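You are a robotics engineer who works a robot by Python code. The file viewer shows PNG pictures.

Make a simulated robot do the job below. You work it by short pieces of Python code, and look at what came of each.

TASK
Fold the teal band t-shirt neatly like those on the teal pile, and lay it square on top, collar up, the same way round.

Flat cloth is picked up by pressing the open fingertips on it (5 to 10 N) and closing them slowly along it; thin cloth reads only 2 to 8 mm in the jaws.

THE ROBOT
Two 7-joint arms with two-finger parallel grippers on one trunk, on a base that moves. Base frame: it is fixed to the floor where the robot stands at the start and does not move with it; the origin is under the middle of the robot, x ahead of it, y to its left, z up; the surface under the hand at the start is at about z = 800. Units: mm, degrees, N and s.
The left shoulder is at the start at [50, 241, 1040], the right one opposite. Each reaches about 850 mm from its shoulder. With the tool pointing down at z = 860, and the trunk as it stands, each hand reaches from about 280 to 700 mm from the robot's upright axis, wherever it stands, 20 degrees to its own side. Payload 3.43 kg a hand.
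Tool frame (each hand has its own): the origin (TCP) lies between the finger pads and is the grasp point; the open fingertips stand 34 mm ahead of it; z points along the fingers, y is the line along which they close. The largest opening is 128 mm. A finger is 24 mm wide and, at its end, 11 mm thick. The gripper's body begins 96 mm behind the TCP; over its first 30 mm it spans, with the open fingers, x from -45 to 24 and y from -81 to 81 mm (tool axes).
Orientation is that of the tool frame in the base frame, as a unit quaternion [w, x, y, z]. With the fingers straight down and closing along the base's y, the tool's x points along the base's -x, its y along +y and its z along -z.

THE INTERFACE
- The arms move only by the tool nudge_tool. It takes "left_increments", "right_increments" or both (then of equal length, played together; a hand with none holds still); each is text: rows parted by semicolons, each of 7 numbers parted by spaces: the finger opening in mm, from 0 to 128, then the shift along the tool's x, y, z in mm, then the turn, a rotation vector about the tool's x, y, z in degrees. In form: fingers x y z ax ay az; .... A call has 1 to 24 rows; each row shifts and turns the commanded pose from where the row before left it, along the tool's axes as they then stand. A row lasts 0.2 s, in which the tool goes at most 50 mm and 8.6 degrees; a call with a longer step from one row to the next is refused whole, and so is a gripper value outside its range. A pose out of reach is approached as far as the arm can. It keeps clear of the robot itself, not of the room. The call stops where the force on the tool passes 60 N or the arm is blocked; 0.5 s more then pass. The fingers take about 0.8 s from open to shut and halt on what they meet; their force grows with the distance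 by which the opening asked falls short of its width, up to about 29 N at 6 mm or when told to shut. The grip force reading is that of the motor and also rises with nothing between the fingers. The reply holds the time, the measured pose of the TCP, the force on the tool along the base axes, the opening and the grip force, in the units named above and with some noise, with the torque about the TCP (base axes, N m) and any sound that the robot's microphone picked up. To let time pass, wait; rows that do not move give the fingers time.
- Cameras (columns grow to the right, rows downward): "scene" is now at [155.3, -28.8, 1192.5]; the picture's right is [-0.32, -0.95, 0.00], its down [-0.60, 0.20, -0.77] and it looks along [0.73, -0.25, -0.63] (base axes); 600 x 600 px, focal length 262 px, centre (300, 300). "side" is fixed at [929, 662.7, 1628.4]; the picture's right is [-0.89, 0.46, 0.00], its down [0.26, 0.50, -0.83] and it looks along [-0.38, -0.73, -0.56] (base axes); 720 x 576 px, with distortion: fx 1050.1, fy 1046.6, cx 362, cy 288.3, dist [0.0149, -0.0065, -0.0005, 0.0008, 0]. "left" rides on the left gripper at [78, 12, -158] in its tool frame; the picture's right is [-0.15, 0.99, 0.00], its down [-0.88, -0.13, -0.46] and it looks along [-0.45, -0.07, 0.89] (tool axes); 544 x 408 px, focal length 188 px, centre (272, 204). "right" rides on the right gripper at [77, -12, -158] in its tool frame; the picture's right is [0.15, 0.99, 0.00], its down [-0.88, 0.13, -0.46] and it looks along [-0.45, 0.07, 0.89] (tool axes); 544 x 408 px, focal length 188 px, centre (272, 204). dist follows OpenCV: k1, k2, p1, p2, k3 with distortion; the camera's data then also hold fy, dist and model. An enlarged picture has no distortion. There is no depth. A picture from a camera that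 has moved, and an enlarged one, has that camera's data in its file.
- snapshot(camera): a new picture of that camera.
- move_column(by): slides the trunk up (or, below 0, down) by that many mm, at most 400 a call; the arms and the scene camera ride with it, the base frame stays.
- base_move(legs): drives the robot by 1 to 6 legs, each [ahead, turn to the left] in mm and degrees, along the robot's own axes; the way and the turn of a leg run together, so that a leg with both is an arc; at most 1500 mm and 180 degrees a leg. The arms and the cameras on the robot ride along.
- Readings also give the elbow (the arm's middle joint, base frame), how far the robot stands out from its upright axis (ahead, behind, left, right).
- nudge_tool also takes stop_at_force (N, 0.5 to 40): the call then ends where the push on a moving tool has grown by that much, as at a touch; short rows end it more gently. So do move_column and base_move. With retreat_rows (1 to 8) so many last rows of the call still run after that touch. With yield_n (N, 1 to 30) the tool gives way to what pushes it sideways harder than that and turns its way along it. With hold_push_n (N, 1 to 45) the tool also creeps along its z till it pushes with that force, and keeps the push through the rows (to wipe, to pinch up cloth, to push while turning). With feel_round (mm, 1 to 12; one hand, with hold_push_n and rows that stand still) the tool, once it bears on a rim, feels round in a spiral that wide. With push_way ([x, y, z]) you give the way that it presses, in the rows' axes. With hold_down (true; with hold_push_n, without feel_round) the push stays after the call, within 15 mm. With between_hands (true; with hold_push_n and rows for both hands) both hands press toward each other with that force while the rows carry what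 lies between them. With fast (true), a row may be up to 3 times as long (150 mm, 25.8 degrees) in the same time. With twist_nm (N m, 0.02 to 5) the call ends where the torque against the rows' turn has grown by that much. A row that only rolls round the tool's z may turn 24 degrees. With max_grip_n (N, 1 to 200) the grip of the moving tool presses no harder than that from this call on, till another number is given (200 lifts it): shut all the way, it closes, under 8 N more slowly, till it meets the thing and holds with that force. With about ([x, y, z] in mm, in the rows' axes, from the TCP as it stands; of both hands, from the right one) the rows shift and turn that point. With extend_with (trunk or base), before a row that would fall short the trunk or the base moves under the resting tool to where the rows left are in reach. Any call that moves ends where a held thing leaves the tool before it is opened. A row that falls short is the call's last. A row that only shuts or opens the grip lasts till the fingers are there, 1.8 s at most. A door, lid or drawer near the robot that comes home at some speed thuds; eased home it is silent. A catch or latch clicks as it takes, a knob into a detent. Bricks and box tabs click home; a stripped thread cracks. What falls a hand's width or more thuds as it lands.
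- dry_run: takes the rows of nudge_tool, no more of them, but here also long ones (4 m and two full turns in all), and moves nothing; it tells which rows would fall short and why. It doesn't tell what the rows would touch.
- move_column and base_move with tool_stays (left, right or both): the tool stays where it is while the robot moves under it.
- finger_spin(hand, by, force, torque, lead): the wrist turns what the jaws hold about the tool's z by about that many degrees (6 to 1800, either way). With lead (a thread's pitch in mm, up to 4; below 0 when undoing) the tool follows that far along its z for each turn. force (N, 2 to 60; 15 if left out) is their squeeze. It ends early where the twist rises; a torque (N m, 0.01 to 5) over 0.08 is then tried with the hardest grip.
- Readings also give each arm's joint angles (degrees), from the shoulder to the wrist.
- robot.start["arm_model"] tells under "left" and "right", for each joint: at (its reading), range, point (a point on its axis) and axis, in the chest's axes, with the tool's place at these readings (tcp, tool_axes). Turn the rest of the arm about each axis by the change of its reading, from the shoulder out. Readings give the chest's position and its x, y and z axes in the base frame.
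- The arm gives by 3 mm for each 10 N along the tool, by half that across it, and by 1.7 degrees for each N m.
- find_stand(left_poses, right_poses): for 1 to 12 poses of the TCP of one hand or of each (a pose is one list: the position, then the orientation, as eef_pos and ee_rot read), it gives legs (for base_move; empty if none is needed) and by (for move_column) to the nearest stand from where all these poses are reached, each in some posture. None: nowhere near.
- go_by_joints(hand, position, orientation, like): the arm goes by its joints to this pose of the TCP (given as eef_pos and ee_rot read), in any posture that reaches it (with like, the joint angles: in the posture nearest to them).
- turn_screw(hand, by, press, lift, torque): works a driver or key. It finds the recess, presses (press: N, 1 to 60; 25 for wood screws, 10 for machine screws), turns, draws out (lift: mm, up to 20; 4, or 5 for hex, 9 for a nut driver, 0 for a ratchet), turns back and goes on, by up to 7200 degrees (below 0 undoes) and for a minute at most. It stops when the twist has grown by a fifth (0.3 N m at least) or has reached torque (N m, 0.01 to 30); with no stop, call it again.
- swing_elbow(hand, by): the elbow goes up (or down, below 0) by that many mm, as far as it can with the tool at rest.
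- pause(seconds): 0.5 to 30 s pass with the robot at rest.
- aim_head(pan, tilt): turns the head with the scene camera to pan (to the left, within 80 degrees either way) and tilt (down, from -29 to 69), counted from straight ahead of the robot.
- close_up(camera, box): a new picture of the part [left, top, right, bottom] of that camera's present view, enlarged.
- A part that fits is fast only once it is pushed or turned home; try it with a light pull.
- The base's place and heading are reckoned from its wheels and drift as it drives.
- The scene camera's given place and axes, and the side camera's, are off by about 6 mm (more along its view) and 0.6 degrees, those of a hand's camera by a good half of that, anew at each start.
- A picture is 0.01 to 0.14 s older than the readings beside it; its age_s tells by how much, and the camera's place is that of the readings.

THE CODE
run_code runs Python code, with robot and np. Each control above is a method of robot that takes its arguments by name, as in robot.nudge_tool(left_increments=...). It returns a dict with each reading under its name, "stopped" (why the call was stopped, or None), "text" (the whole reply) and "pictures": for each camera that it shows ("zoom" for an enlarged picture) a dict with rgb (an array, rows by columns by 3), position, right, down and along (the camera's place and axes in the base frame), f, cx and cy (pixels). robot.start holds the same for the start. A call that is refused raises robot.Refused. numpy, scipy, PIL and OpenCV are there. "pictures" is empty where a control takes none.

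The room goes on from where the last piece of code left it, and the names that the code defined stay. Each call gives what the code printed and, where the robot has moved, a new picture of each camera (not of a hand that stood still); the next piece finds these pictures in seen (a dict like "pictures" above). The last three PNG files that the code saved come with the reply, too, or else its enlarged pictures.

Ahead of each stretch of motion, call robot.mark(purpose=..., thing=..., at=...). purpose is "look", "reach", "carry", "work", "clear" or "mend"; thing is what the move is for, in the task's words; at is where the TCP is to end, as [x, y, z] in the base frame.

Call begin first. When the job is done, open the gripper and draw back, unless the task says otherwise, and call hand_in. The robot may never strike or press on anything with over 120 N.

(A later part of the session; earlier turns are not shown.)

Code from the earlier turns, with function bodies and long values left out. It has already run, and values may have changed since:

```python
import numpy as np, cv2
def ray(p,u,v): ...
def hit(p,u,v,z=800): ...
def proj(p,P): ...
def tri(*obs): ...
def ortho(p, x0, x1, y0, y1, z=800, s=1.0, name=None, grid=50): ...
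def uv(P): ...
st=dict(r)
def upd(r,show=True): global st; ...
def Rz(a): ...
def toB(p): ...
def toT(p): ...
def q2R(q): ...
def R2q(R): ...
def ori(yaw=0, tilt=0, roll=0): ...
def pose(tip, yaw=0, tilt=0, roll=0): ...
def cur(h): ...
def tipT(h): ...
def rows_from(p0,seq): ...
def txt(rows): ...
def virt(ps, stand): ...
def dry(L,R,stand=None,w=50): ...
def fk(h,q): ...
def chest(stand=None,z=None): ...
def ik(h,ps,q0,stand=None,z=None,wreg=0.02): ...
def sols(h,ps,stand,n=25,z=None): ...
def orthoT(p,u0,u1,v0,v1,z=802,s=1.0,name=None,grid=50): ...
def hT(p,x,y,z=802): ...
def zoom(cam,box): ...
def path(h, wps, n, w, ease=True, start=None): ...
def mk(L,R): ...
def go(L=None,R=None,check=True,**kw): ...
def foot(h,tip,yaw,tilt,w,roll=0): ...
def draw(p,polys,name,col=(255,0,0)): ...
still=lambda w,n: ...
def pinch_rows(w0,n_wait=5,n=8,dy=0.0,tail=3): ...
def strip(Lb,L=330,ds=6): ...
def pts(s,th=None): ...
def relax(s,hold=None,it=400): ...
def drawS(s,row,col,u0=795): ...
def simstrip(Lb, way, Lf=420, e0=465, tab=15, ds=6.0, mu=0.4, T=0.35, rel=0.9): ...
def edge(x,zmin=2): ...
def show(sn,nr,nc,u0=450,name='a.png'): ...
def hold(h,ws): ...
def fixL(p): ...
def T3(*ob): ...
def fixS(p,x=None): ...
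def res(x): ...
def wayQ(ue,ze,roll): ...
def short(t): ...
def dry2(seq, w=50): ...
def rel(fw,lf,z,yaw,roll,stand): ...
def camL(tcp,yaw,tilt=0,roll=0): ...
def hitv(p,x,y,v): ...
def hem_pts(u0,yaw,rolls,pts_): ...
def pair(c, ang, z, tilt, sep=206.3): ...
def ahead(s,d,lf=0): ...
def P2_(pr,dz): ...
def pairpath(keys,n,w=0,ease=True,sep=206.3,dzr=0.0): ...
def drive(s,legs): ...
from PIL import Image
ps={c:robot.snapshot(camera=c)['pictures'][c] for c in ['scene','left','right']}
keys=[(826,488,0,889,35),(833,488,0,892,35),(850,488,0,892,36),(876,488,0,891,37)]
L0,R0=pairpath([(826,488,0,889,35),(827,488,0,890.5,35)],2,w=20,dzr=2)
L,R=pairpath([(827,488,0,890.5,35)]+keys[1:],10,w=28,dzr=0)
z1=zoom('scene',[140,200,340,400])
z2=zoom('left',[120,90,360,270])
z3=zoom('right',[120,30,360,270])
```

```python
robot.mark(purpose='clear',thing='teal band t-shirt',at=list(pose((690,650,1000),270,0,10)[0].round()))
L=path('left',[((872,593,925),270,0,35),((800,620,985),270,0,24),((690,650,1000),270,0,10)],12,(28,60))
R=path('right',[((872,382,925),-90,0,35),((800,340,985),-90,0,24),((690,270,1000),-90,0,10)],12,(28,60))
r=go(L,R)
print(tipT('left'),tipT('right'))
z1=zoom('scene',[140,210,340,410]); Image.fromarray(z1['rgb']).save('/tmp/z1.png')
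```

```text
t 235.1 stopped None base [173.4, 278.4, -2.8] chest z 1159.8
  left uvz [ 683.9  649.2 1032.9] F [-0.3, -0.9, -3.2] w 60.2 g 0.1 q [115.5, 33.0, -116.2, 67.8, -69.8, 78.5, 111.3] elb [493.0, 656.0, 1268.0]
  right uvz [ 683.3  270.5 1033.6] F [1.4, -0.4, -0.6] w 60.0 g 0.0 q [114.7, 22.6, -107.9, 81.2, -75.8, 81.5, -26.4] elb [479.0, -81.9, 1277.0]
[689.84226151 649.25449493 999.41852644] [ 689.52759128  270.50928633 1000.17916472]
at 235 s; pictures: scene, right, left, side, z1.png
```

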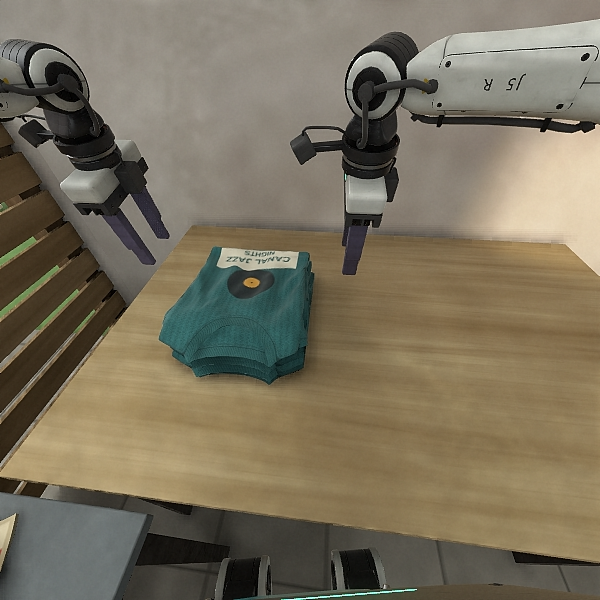

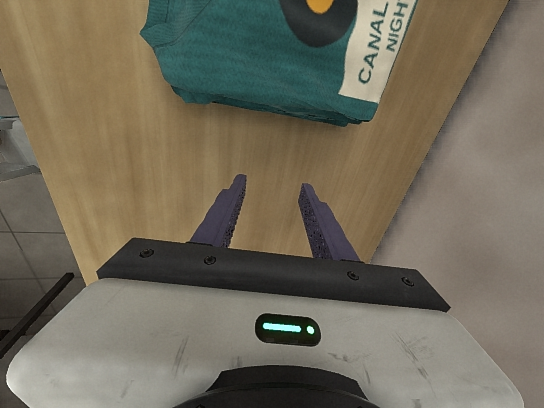

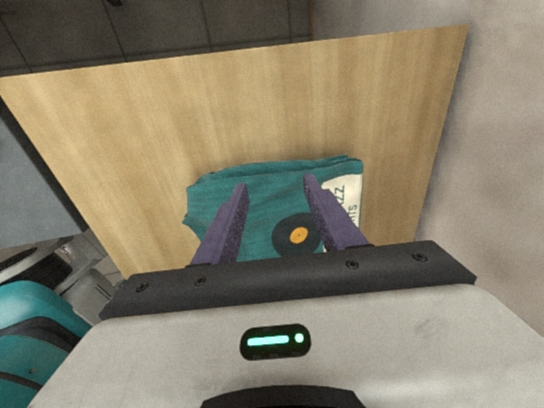

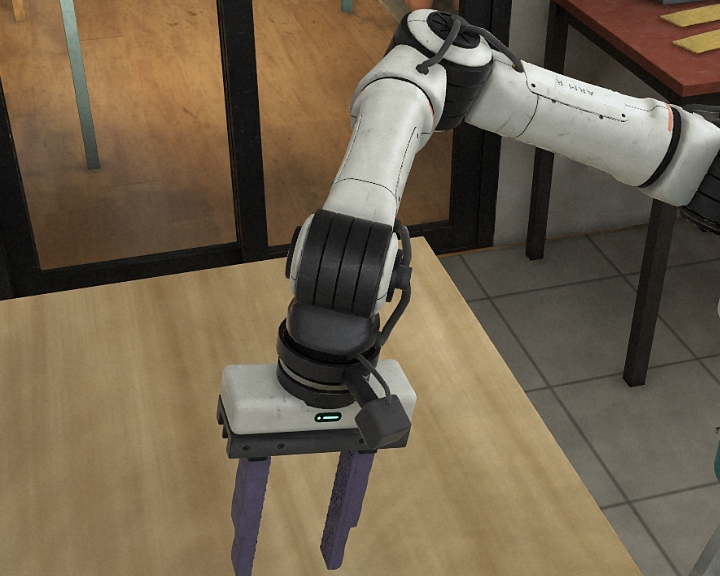

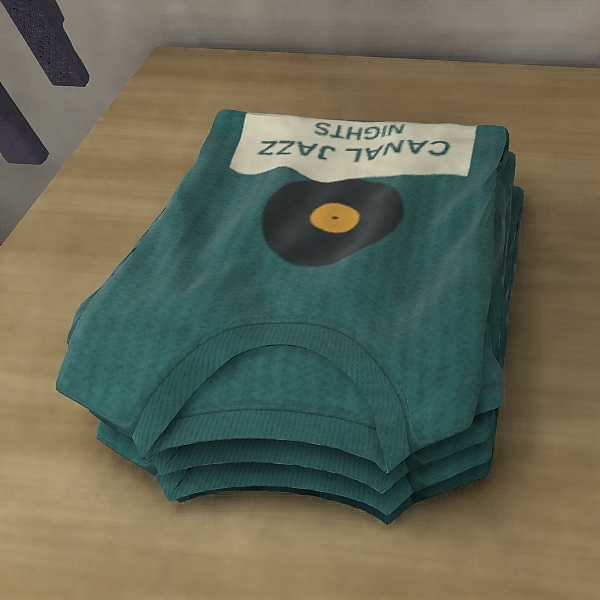

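```python
zl=zoom('left',[170,125,380,283]); zr=zoom('right',[125,0,425,150])
zl2=zoom('left',[175,135,285,217]); zl3=zoom('left',[270,135,380,217])
def up(p,name,k=2):
    im=Image.fromarray(p['rgb']); im.resize((im.width*k,im.height*k),Image.LANCZOS).save(name)
up(zl,'/tmp/a1.png'); up(zr,'/tmp/a2.png')
im=np.vstack([zl2['rgb'],zl3['rgb']]); Image.fromarray(im).resize((im.shape[1]*3//2,im.shape[0]*3//2),Image.LANCZOS).save('/tmp/a3.png')
print(zl['rgb'].shape,zr['rgb'].shape,zl2['rgb'].shape)
```

```text
(408, 544, 3) (408, 544, 3) (408, 544, 3)
at 235 s; pictures: a1.png, a2.png, a3.png
```

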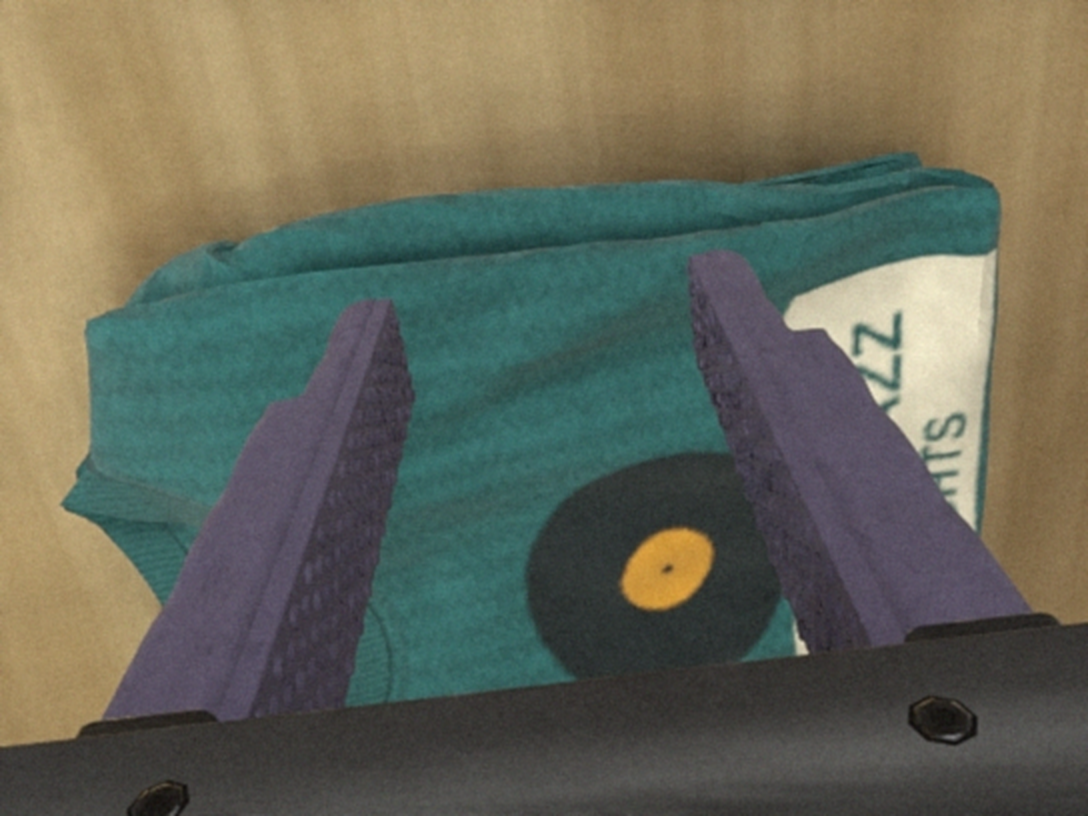

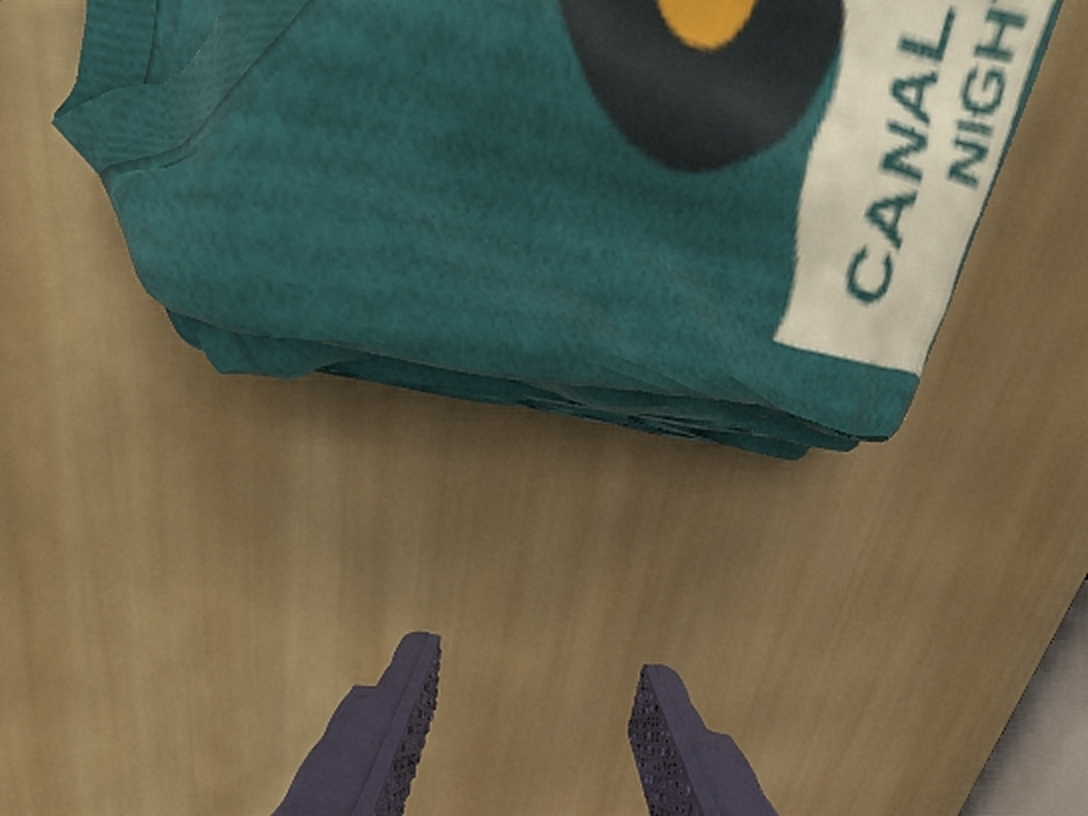

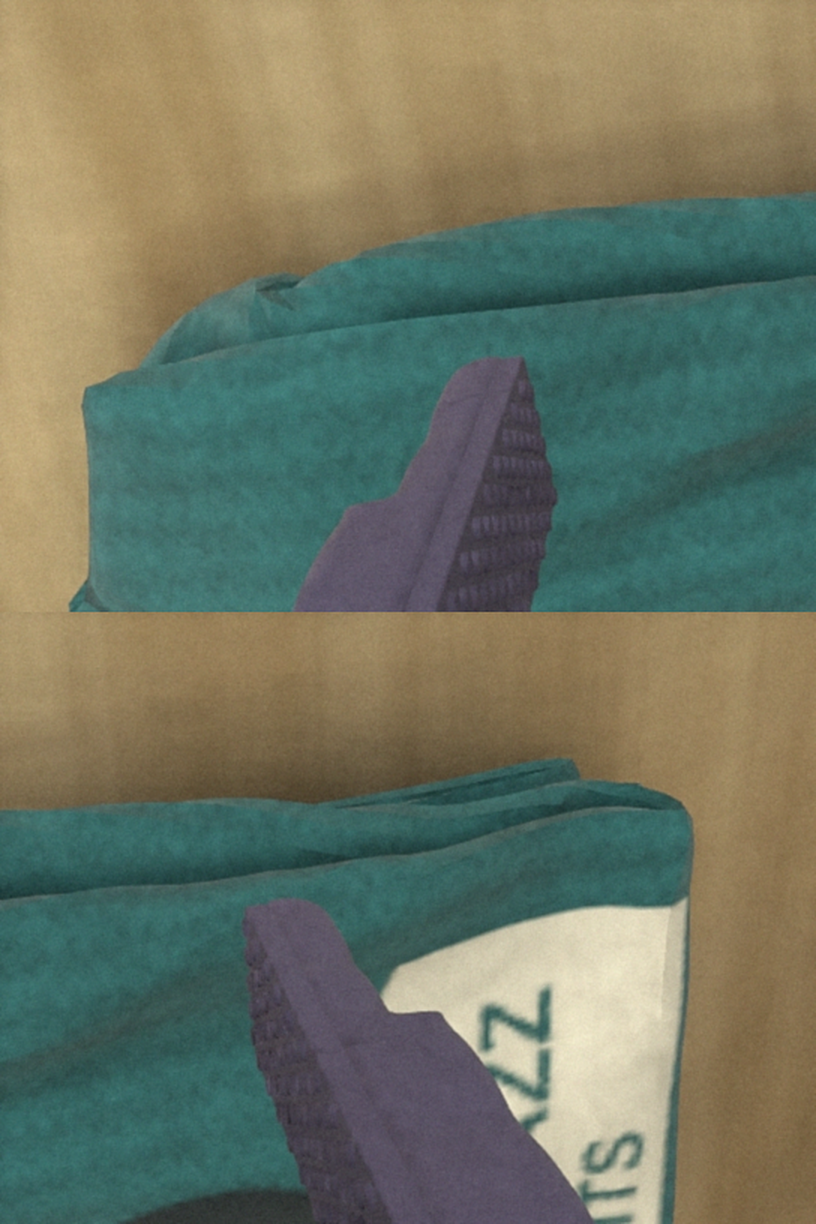

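```python
zlf=fixL(zl); z1f=fixS(z1)
def P(x,y): return (x/2,y/2)
print('left cam pos',toT(zlf['position']).round(),'right',toT(zr['position']).round(),'scene',toT(z1f['position']).round())
for nm,pt in dict(shoulder=(87,322),hem1=(135,295),hem2=(215,245),hem3=(400,200),hem4=(550,186),hem5=(740,182),far=(990,188),pilecorner=(915,155),top1=(300,275),top2=(600,245),top3=(850,215),neck=(65,505),label=(667,568)).items():
    print(nm,hT(zlf,*P(*pt),z=858),hT(zlf,*P(*pt),z=875))
print('right')
for nm,pt in dict(neck=(54,122),sh=(150,292),hem=(222,372),hem2=(305,376),far=(890,438),far2=(918,376),pile=(805,457),top1=(350,347),top2=(600,385)).items():
    print(nm,hT(zr,*P(*pt),z=858),hT(zr,*P(*pt),z=875))
print('label',T3((zlf,*P(667,568)),(z1f,335,217)))
print('shoulder L',T3((zlf,*P(87,322)),(z1f,56,388)))
print('far L',T3((zlf,*P(996,250)),(z1f,246,113)))
print('far R',T3((zr,*P(918,376)),(z1f,477,125)))
print('print corner R',T3((zr,*P(776,340)),(z1f,468,176)))
print('print corner L',T3((zlf,*P(790,298)),(z1f,230,168)))
print('neck R',T3((zr,*P(54,122)),(z1f,388,472)))
print('neck L',T3((zlf,*P(65,505)),(z1f,141,458)))
orthoT(z1f,470,920,280,720,z=876,s=2,name='/tmp/o1.png')
orthoT(zlf,470,920,280,720,z=865,s=2,name='/tmp/o2.png')
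```

```text
left cam pos [ 668.  727. 1191.] right [ 642.  348. 1187.] scene [ 280.  321. 1295.]
shoulder [552.4 629.6 858. ] [558.3 634.5 875. ]
hem1 [570.4 635.5 858. ] [575.4 640.2 875. ]
hem2 [600.8 647.  858. ] [604.2 651.1 875. ]
hem3 [664.2 650.2 858. ] [664.5 654.1 875. ]
hem4 [715.8 645.3 858. ] [713.4 649.4 875. ]
hem5 [783.9 633.8 858. ] [778.  638.5 875. ]
far [881.1 613.2 858. ] [870.3 619.  875. ]
pilecorner [850.6 631.2 858. ] [841.3 636.1 875. ]
top1 [625.2 631.4 858. ] [627.4 636.2 875. ]
top2 [730.6 621.  858. ] [727.4 626.4 875. ]
top3 [825.4 613.6 858. ] [817.4 619.4 875. ]
neck [521.1 563.8 858. ] [528.7 572.1 875. ]
label [741.6 474.8 858. ] [737.9 487.7 875. ]
right
neck [527.2 403.9 858. ] [533.1 401.1 875. ]
sh [552.6 359.  858. ] [557.2 358.5 875. ]
hem [576.7 335.7 858. ] [580.1 336.4 875. ]
hem2 [608.5 339.1 858. ] [610.3 339.6 875. ]
far [883.9 353.5 858. ] [871.4 353.3 875. ]
far2 [887.  381.3 858. ] [874.3 379.6 875. ]
pile [841.6 339.1 858. ] [831.3 339.6 875. ]
top1 [626.  352.3 858. ] [626.9 352.1 875. ]
top2 [732.9 354.4 858. ] [728.3 354.1 875. ]
label (array([739. , 487.1, 876.3]), array([1.8, 1.8]))
shoulder L (array([559.5, 633.7, 875.5]), array([1.3, 1.3]))
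far L (array([869.2, 598.2, 883. ]), array([0.2, 0.2]))
far R (array([869.7, 381.6, 881.1]), array([2.6, 2.6]))
print corner R (array([799.8, 383.6, 877.9]), array([1.6, 1.6]))
print corner L (array([795.3, 592.2, 875.8]), array([1.6, 1.6]))
neck R (array([527.4, 405.5, 859. ]), array([1.7, 1.7]))
neck L (array([522.6, 564.7, 860.5]), array([0.4, 0.4]))
at 235 s; pictures: o1.png, o2.png
```

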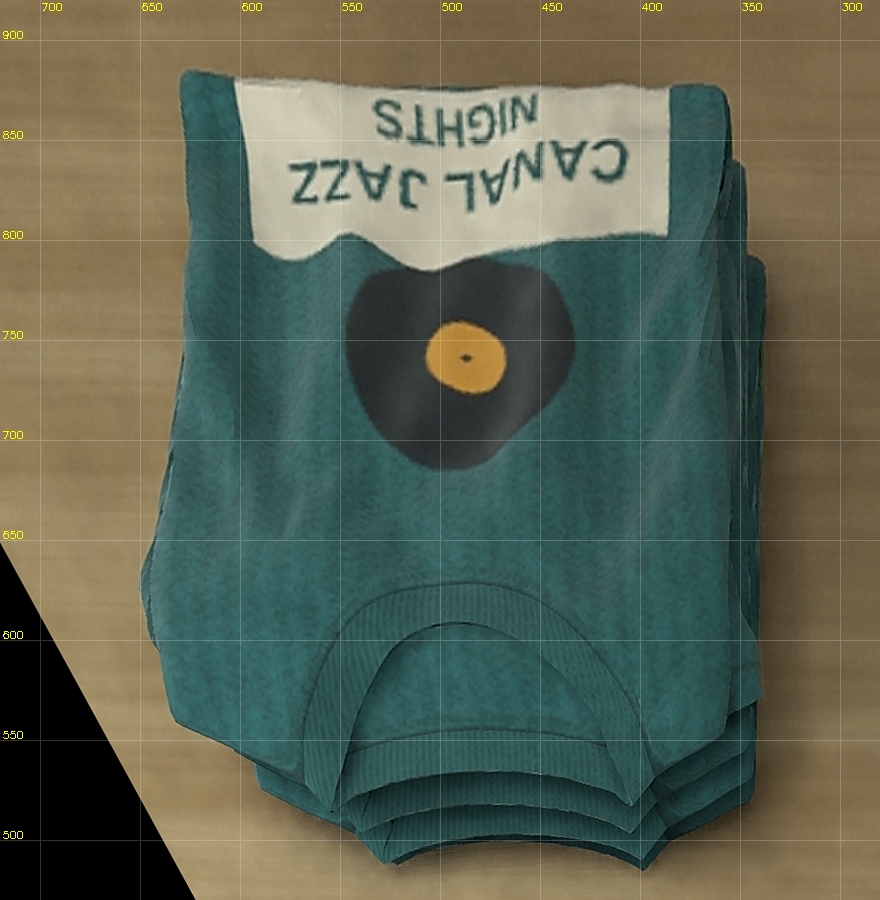

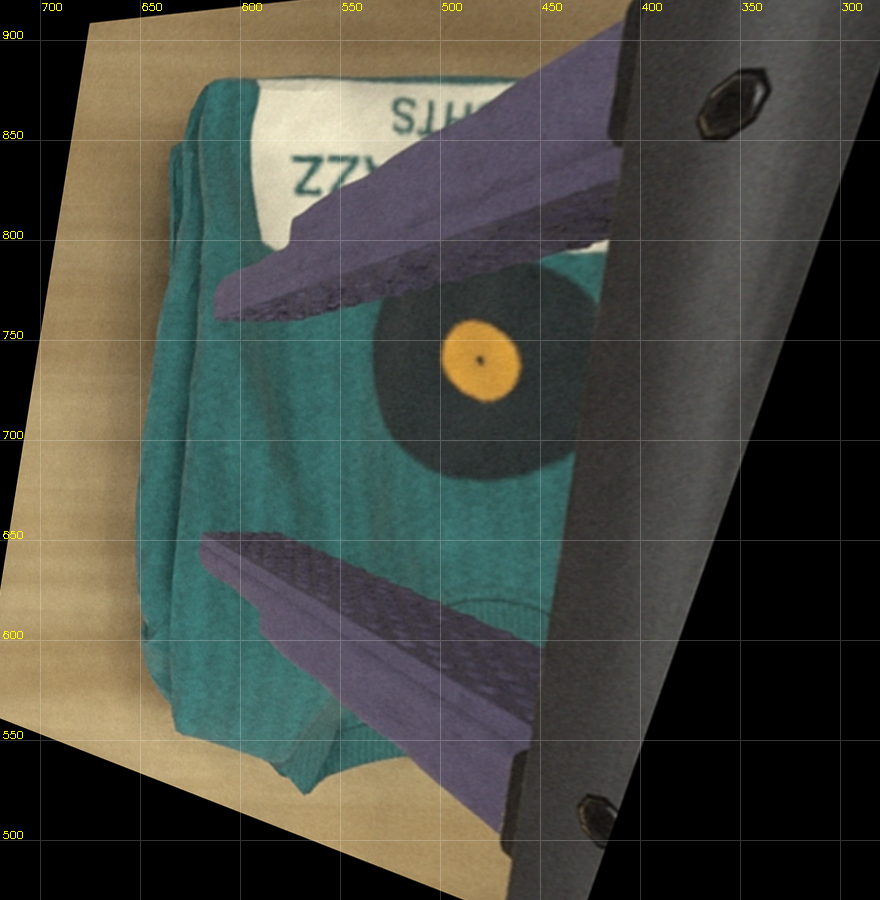

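```python
s1=zoom('scene',[145,280,235,370]); s2=zoom('scene',[250,290,340,380]); r2=zoom('right',[160,55,270,138])
up(s1,'/tmp/a1.png',2); up(s2,'/tmp/a2.png',2); up(r2,'/tmp/a3.png',2)
```

```text
at 235 s; pictures: a1.png, a2.png, a3.png
```

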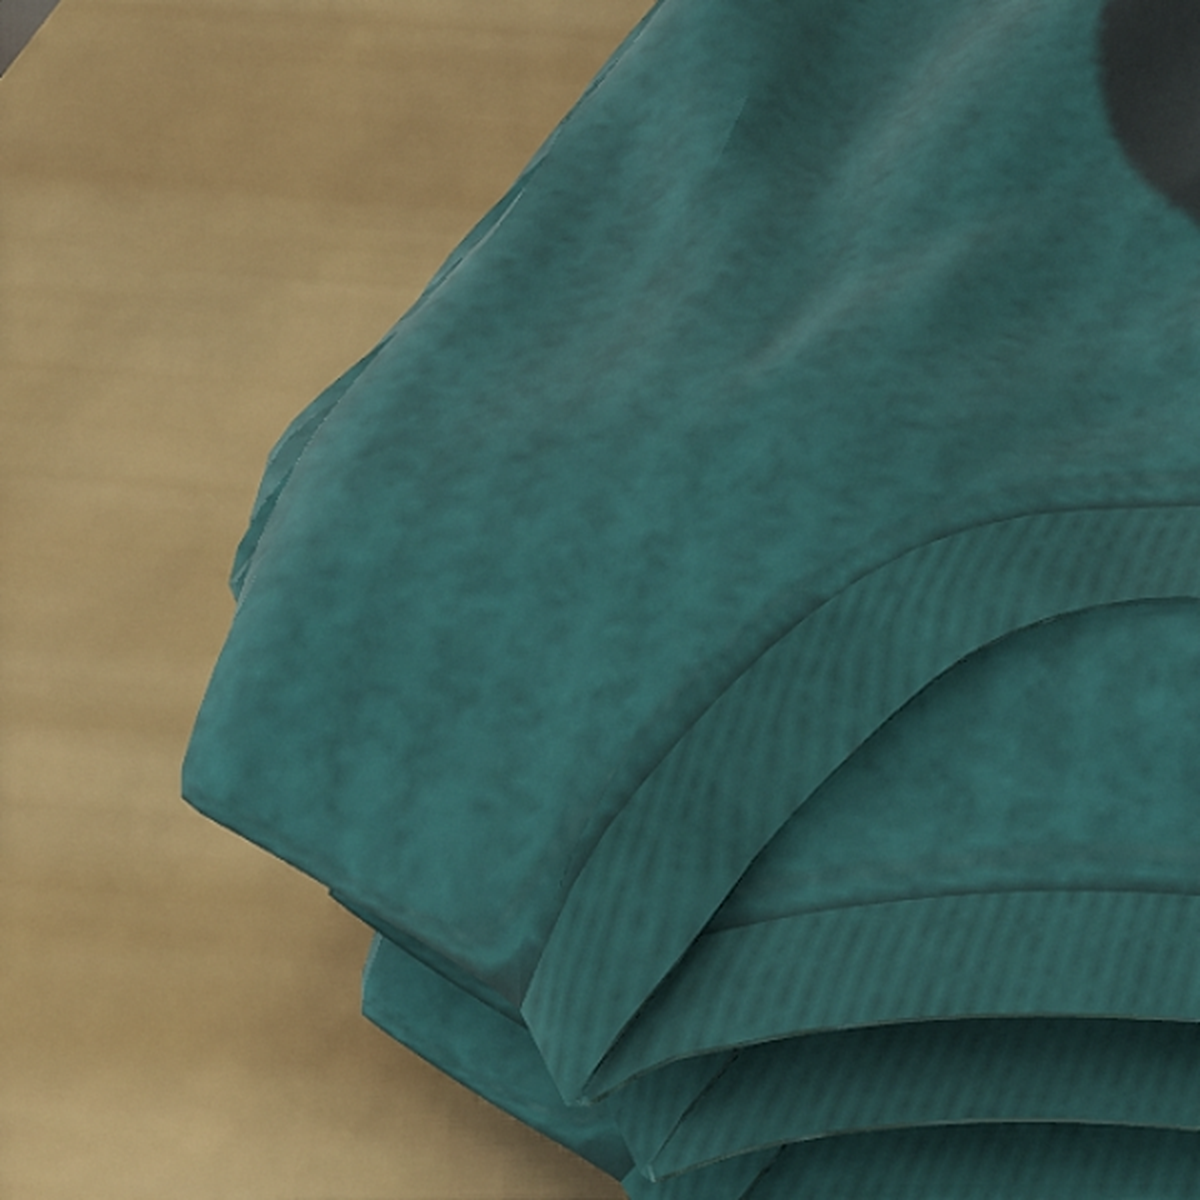

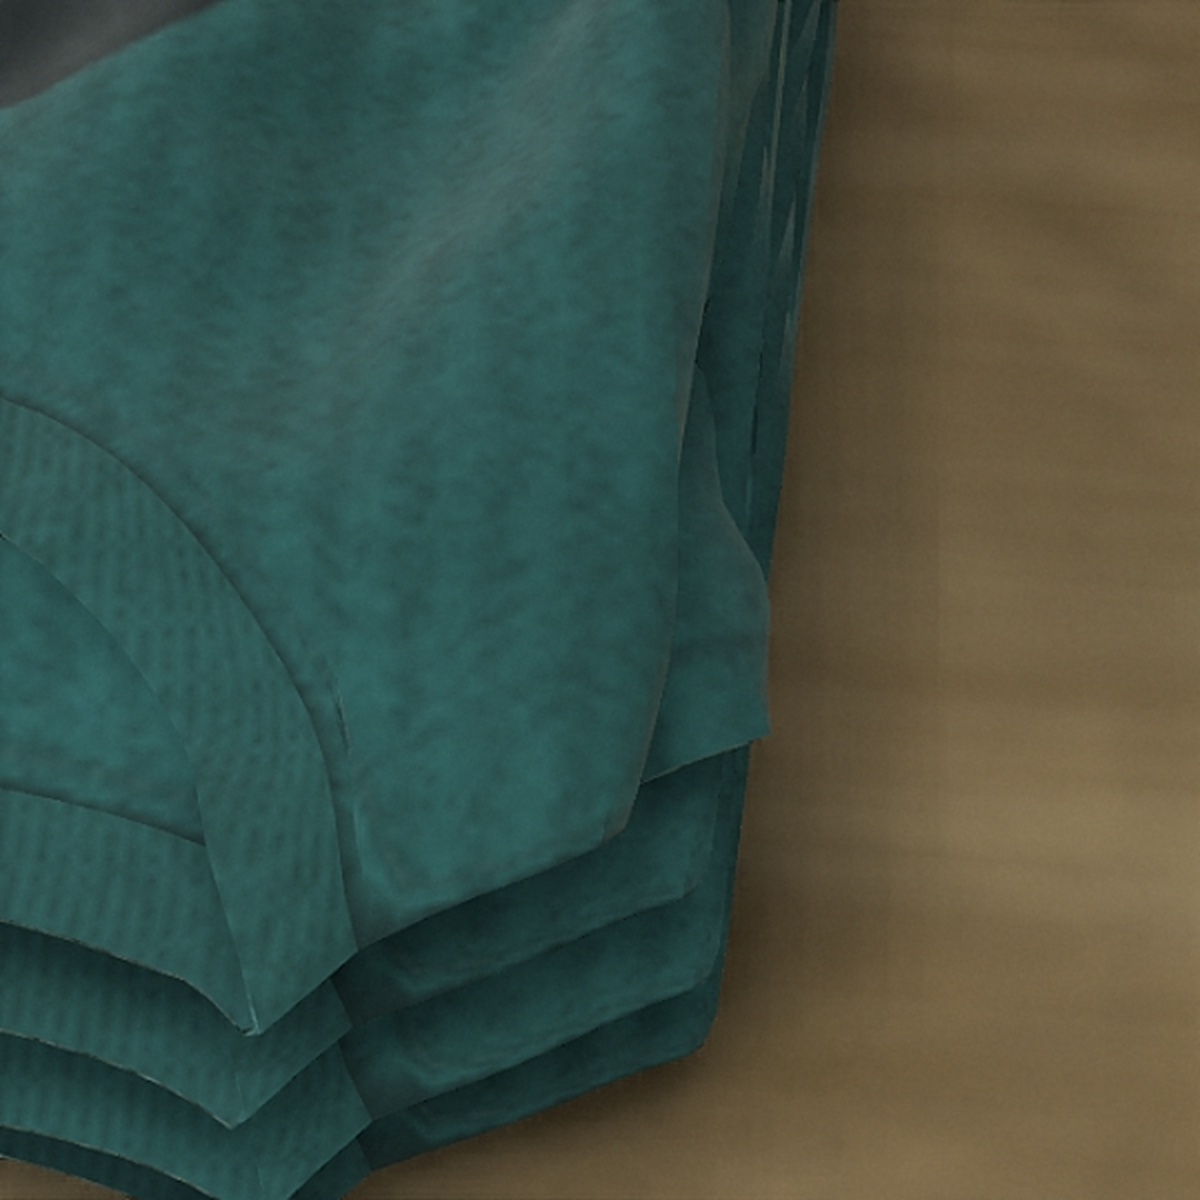

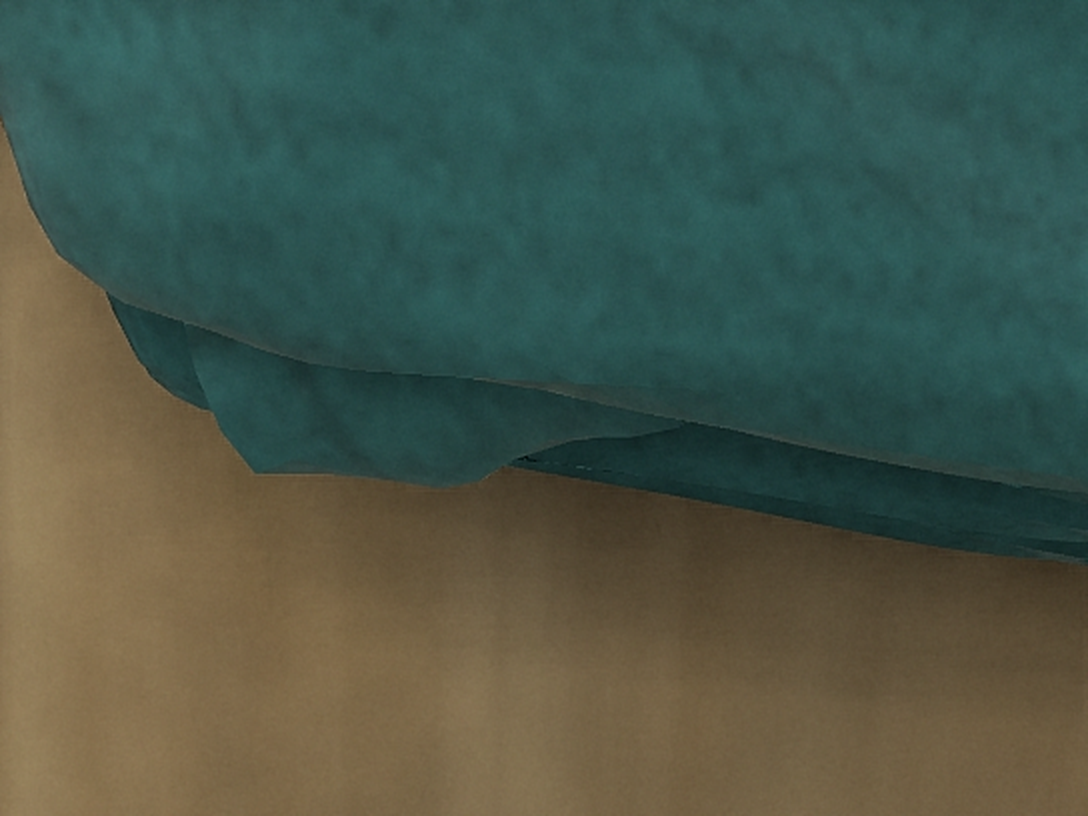

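```python
s1f=fixS(s1); s2f=fixS(s2)
print('right hem corner',T3((r2,255/2,472/2),(s2f,768/2,737/2)))
print('pile sh', T3((r2,150/2,375/2),(s2f,700/2,1050/2)))
for a in [(215,245),(235,243),(300,222),(400,200)]:
    for b in [(232,590),(250,520),(270,450),(300,415)]:
        X,e=T3((zlf,*P(*a)),(s1f,b[0]/2,b[1]/2))
        if e.max()<4: print(a,b,X,e)
L=path('left',[((672,690,930),270,0,2),((672,680,852),270,0,0)],9,(60,70))
L2=path('left',[((672,642,850),270,0,0)],6,70,start=L[-1][0])
print(robot.dry_run(**mk(L+L2,None))['text'])
```

```text
right hem corner (array([577.5, 337.3, 867. ]), array([1.9, 1.9]))
pile sh (array([552.9, 346.3, 819.1]), array([1.1, 1.1]))
(215, 245) (232, 590) [603.2 649.1 868.2] [0.5 0.5]
(235, 243) (232, 590) [607.2 649.6 865.4] [2. 2.]
(235, 243) (250, 520) [611.6 649.1 874.3] [1.8 1.8]
(300, 222) (270, 450) [630.8 653.1 871.5] [1. 1.]
(300, 222) (300, 415) [633.5 651.5 874.4] [2.3 2.3]
every row is in reach
at 235 s; pictures: scene, side
```

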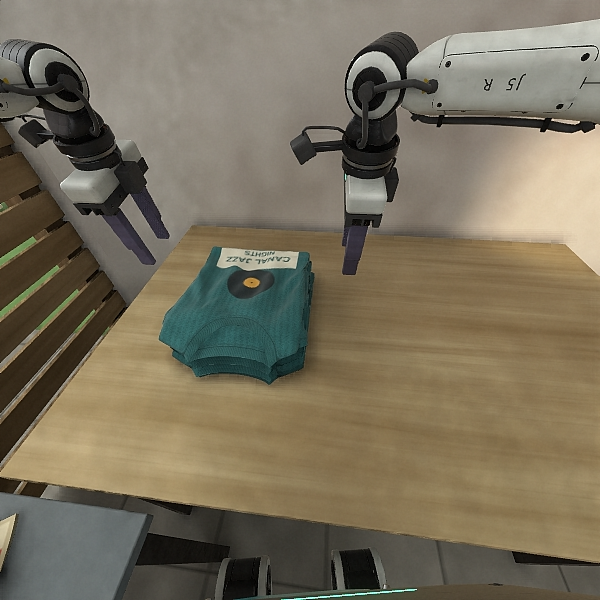

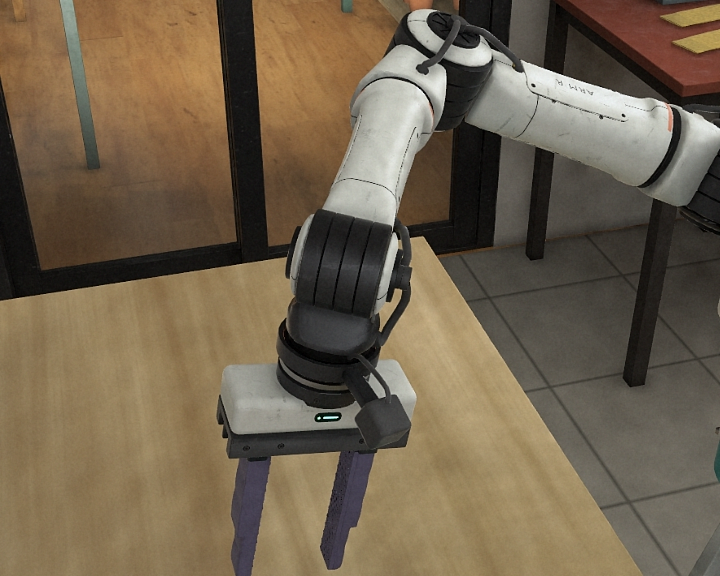

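```python
robot.mark(purpose='work',thing='teal band t-shirt',at=list(pose((668,642,850),270,0,0)[0].round()))
L=path('left',[((672,684,930),270,0,2),((668,682,866),270,0,0),((668,670,851),270,0,0)],9,(60,68))
L2=path('left',[((668,642,850),270,0,0)],6,68,start=L[-1][0])
r=go(L+L2,None)
print(tipT('left'))
zl=zoom('left',[130,100,410,310]); up(zl,'/tmp/a1.png',2)
z1=zoom('scene',[130,210,330,410]); up(z1,'/tmp/a2.png',2)
```

```text
t 238.6 stopped None base [173.4, 278.4, -2.8] chest z 1159.8
  left uvz [668.3 641.9 884.2] F [1.0, 1.9, -0.8] w 68.2 g 0.0 q [99.7, 28.8, -118.2, 62.1, -70.8, 73.6, 110.2] elb [522.0, 634.0, 1198.0]
  right uvz [ 683.4  270.7 1033.5] F [1.3, 0.4, -0.9] w 60.0 g 0.0 q [114.7, 22.5, -107.9, 81.0, -75.7, 81.6, -26.6] elb [479.0, -81.9, 1277.0]
[668.39415112 641.89747116 850.20006797]
at 239 s; pictures: scene, left, side, a1.png, a2.png
```

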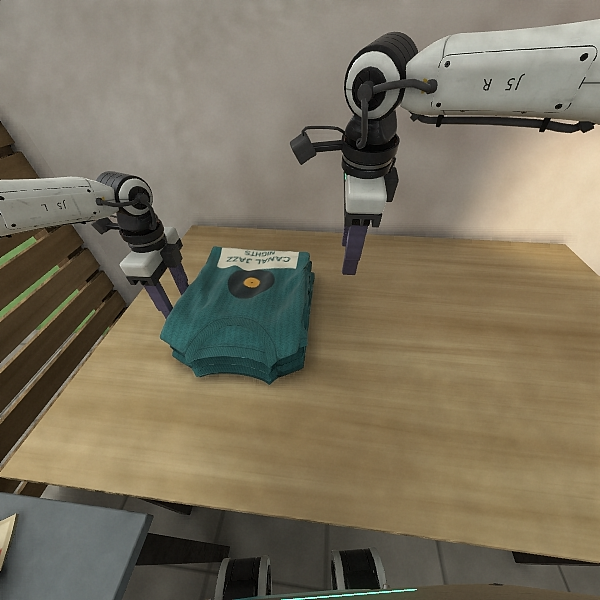

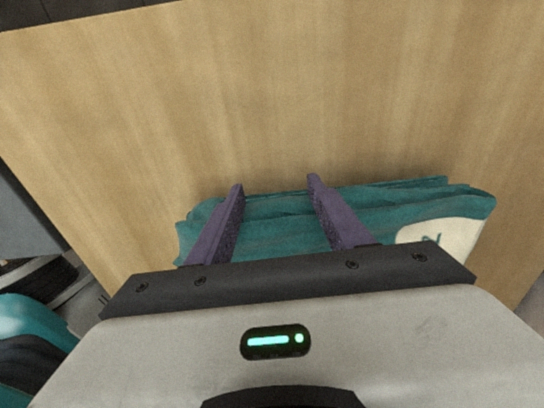

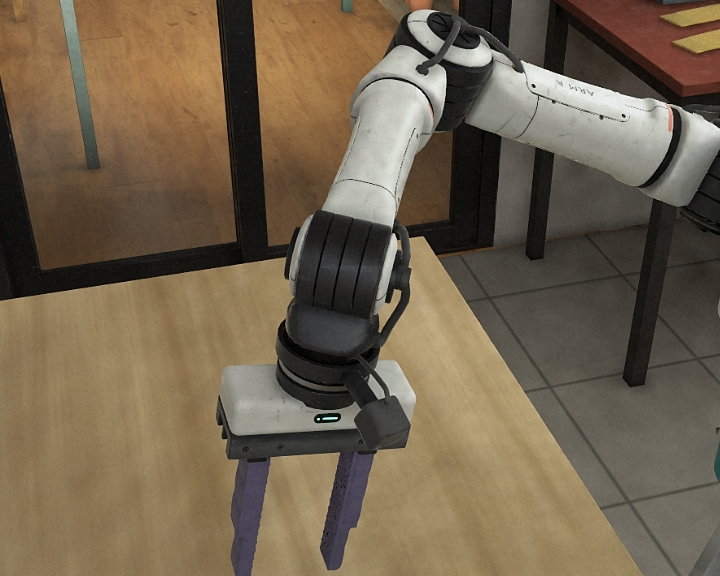

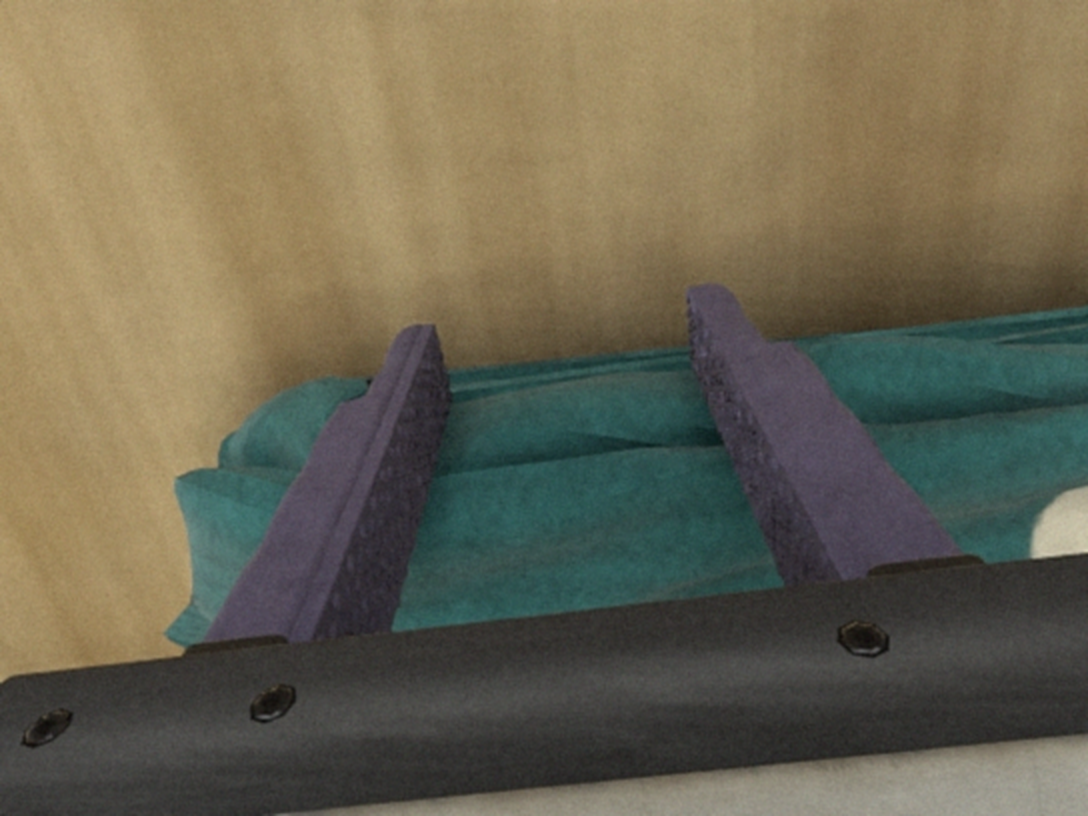

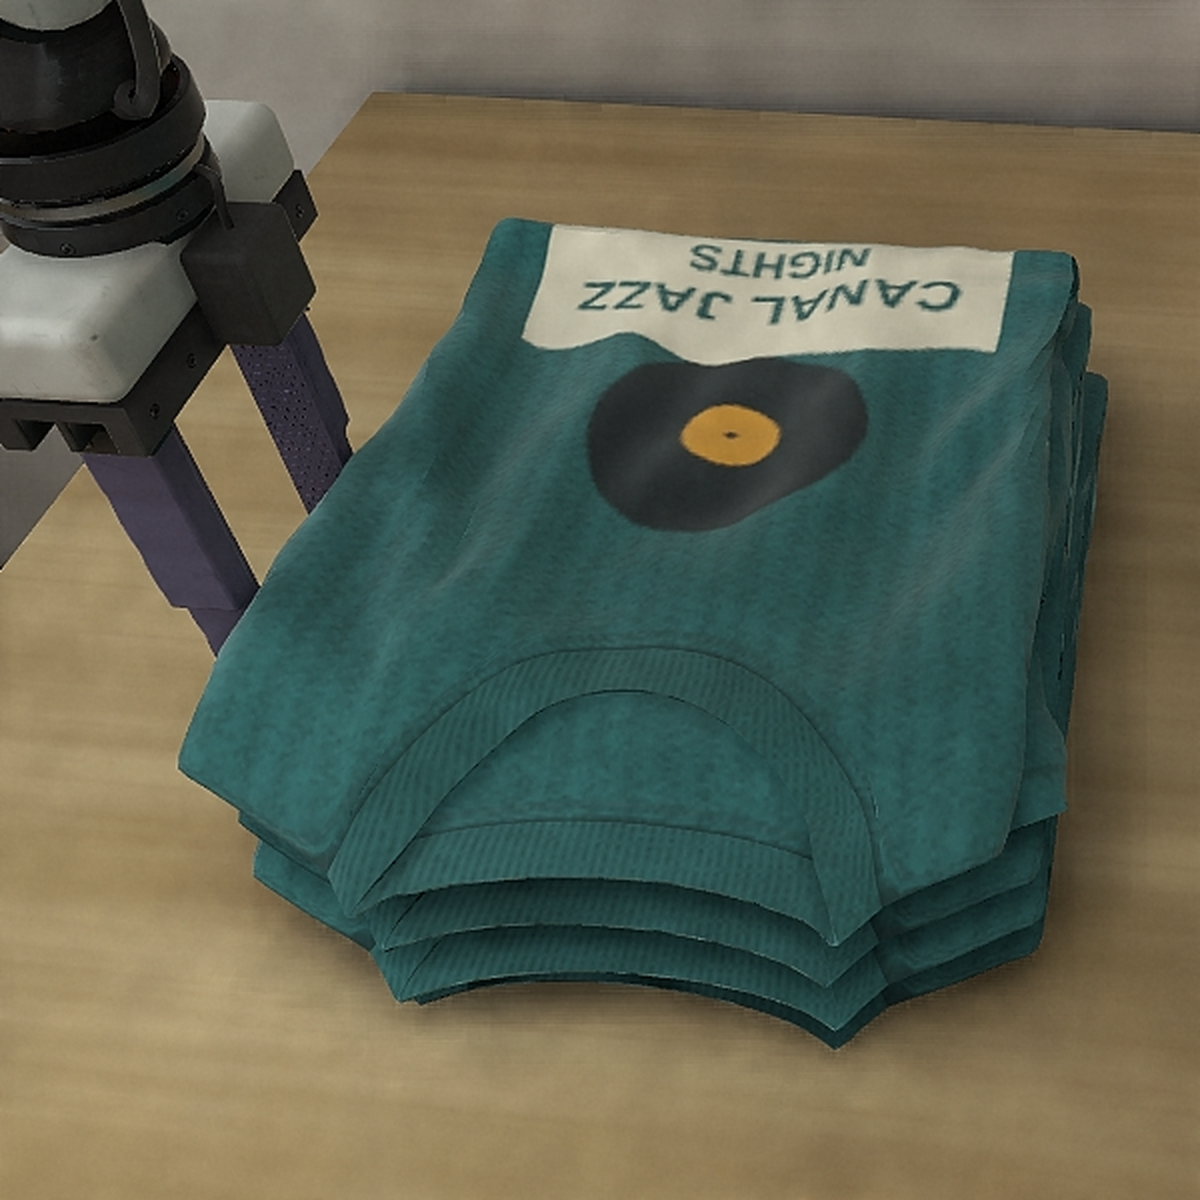

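```python
zlf=fixL(zl)
orthoT(zlf,500,900,540,720,z=868,s=3,name='/tmp/o2.png',grid=20)
for nm,pt in dict(sh=(177,483),hem=(222,445),hem2=(300,385),mid=(580,375),far=(880,338),top=(600,452)).items(): print(nm,hT(zlf,*P(*pt),z=868),hT(zlf,*P(*pt),z=878))
```

```text
sh [555.3 623.9 868. ] [562.5 629.4 878. ]
hem [572.3 634.  868. ] [578.5 638.9 878. ]
hem2 [599.1 648.5 868. ] [603.8 652.6 878. ]
mid [672.6 640.8 868. ] [673.  645.4 878. ]
far [749.9 640.2 868. ] [745.9 644.8 878. ]
top [674.9 616.9 868. ] [675.2 622.8 878. ]
at 239 s; pictures: o2.png
```

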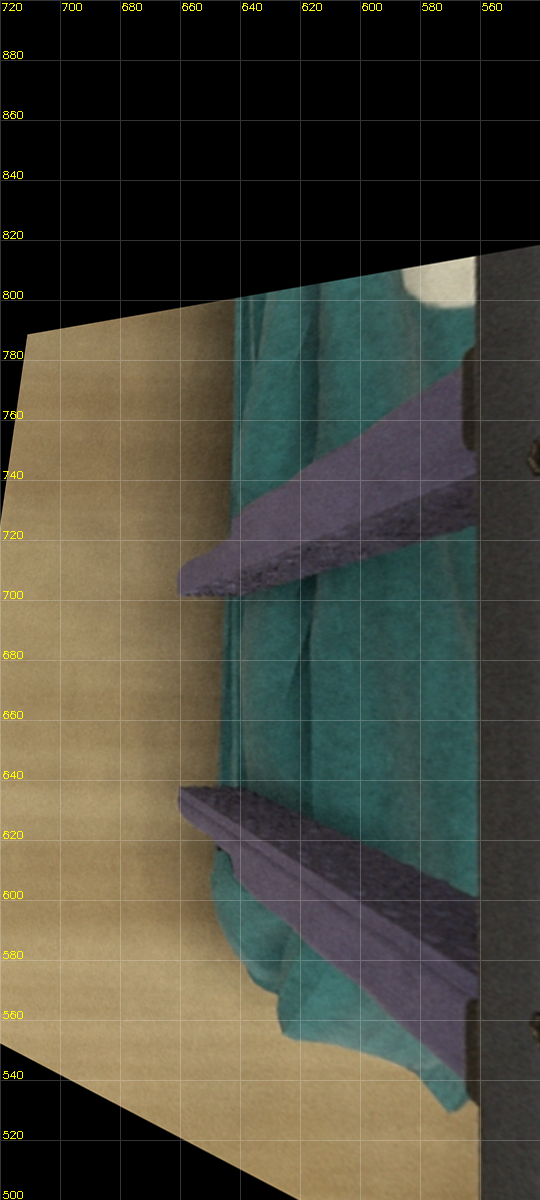

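```python
robot.mark(purpose='work',thing='teal band t-shirt',at=list(pose((636,636,853),270,0,0)[0].round()))
A=path('left',[((668,635,853),270,0,0)],3,68)
B=path('left',[((666,655,853),270,0,0),((650,668,853),270,0,0),((637,662,853),270,0,0)],6,68,start=A[-1][0])
C=path('left',[((636,636,853),270,0,0)],6,68,start=B[-1][0])
r=go(A+B+C,None)
print(tipT('left'))
zl=zoom('left',[150,100,470,340]); up(zl,'/tmp/a1.png',2)
z1=zoom('scene',[130,210,330,410]); up(z1,'/tmp/a2.png',2)
orthoT(fixL(zl),500,900,540,720,z=868,s=3,name='/tmp/o2.png',grid=20)
```

```text
t 242.1 stopped None base [173.4, 278.5, -2.8] chest z 1159.9
  left uvz [636.2 637.3 887. ] F [1.3, 1.5, -4.3] w 68.2 g 0.0 q [103.6, 33.8, -120.8, 74.2, -72.1, 71.3, 116.1] elb [508.0, 659.0, 1213.0]
  right uvz [ 683.4  271.  1033.6] F [1.5, 0.2, -1.0] w 60.0 g 0.1 q [114.7, 22.5, -107.9, 81.0, -75.7, 81.6, -26.6] elb [480.0, -82.0, 1277.0]
[636.32408085 637.32449751 853.00013593]
at 242 s; pictures: scene, left, side, a1.png, a2.png, o2.png
```

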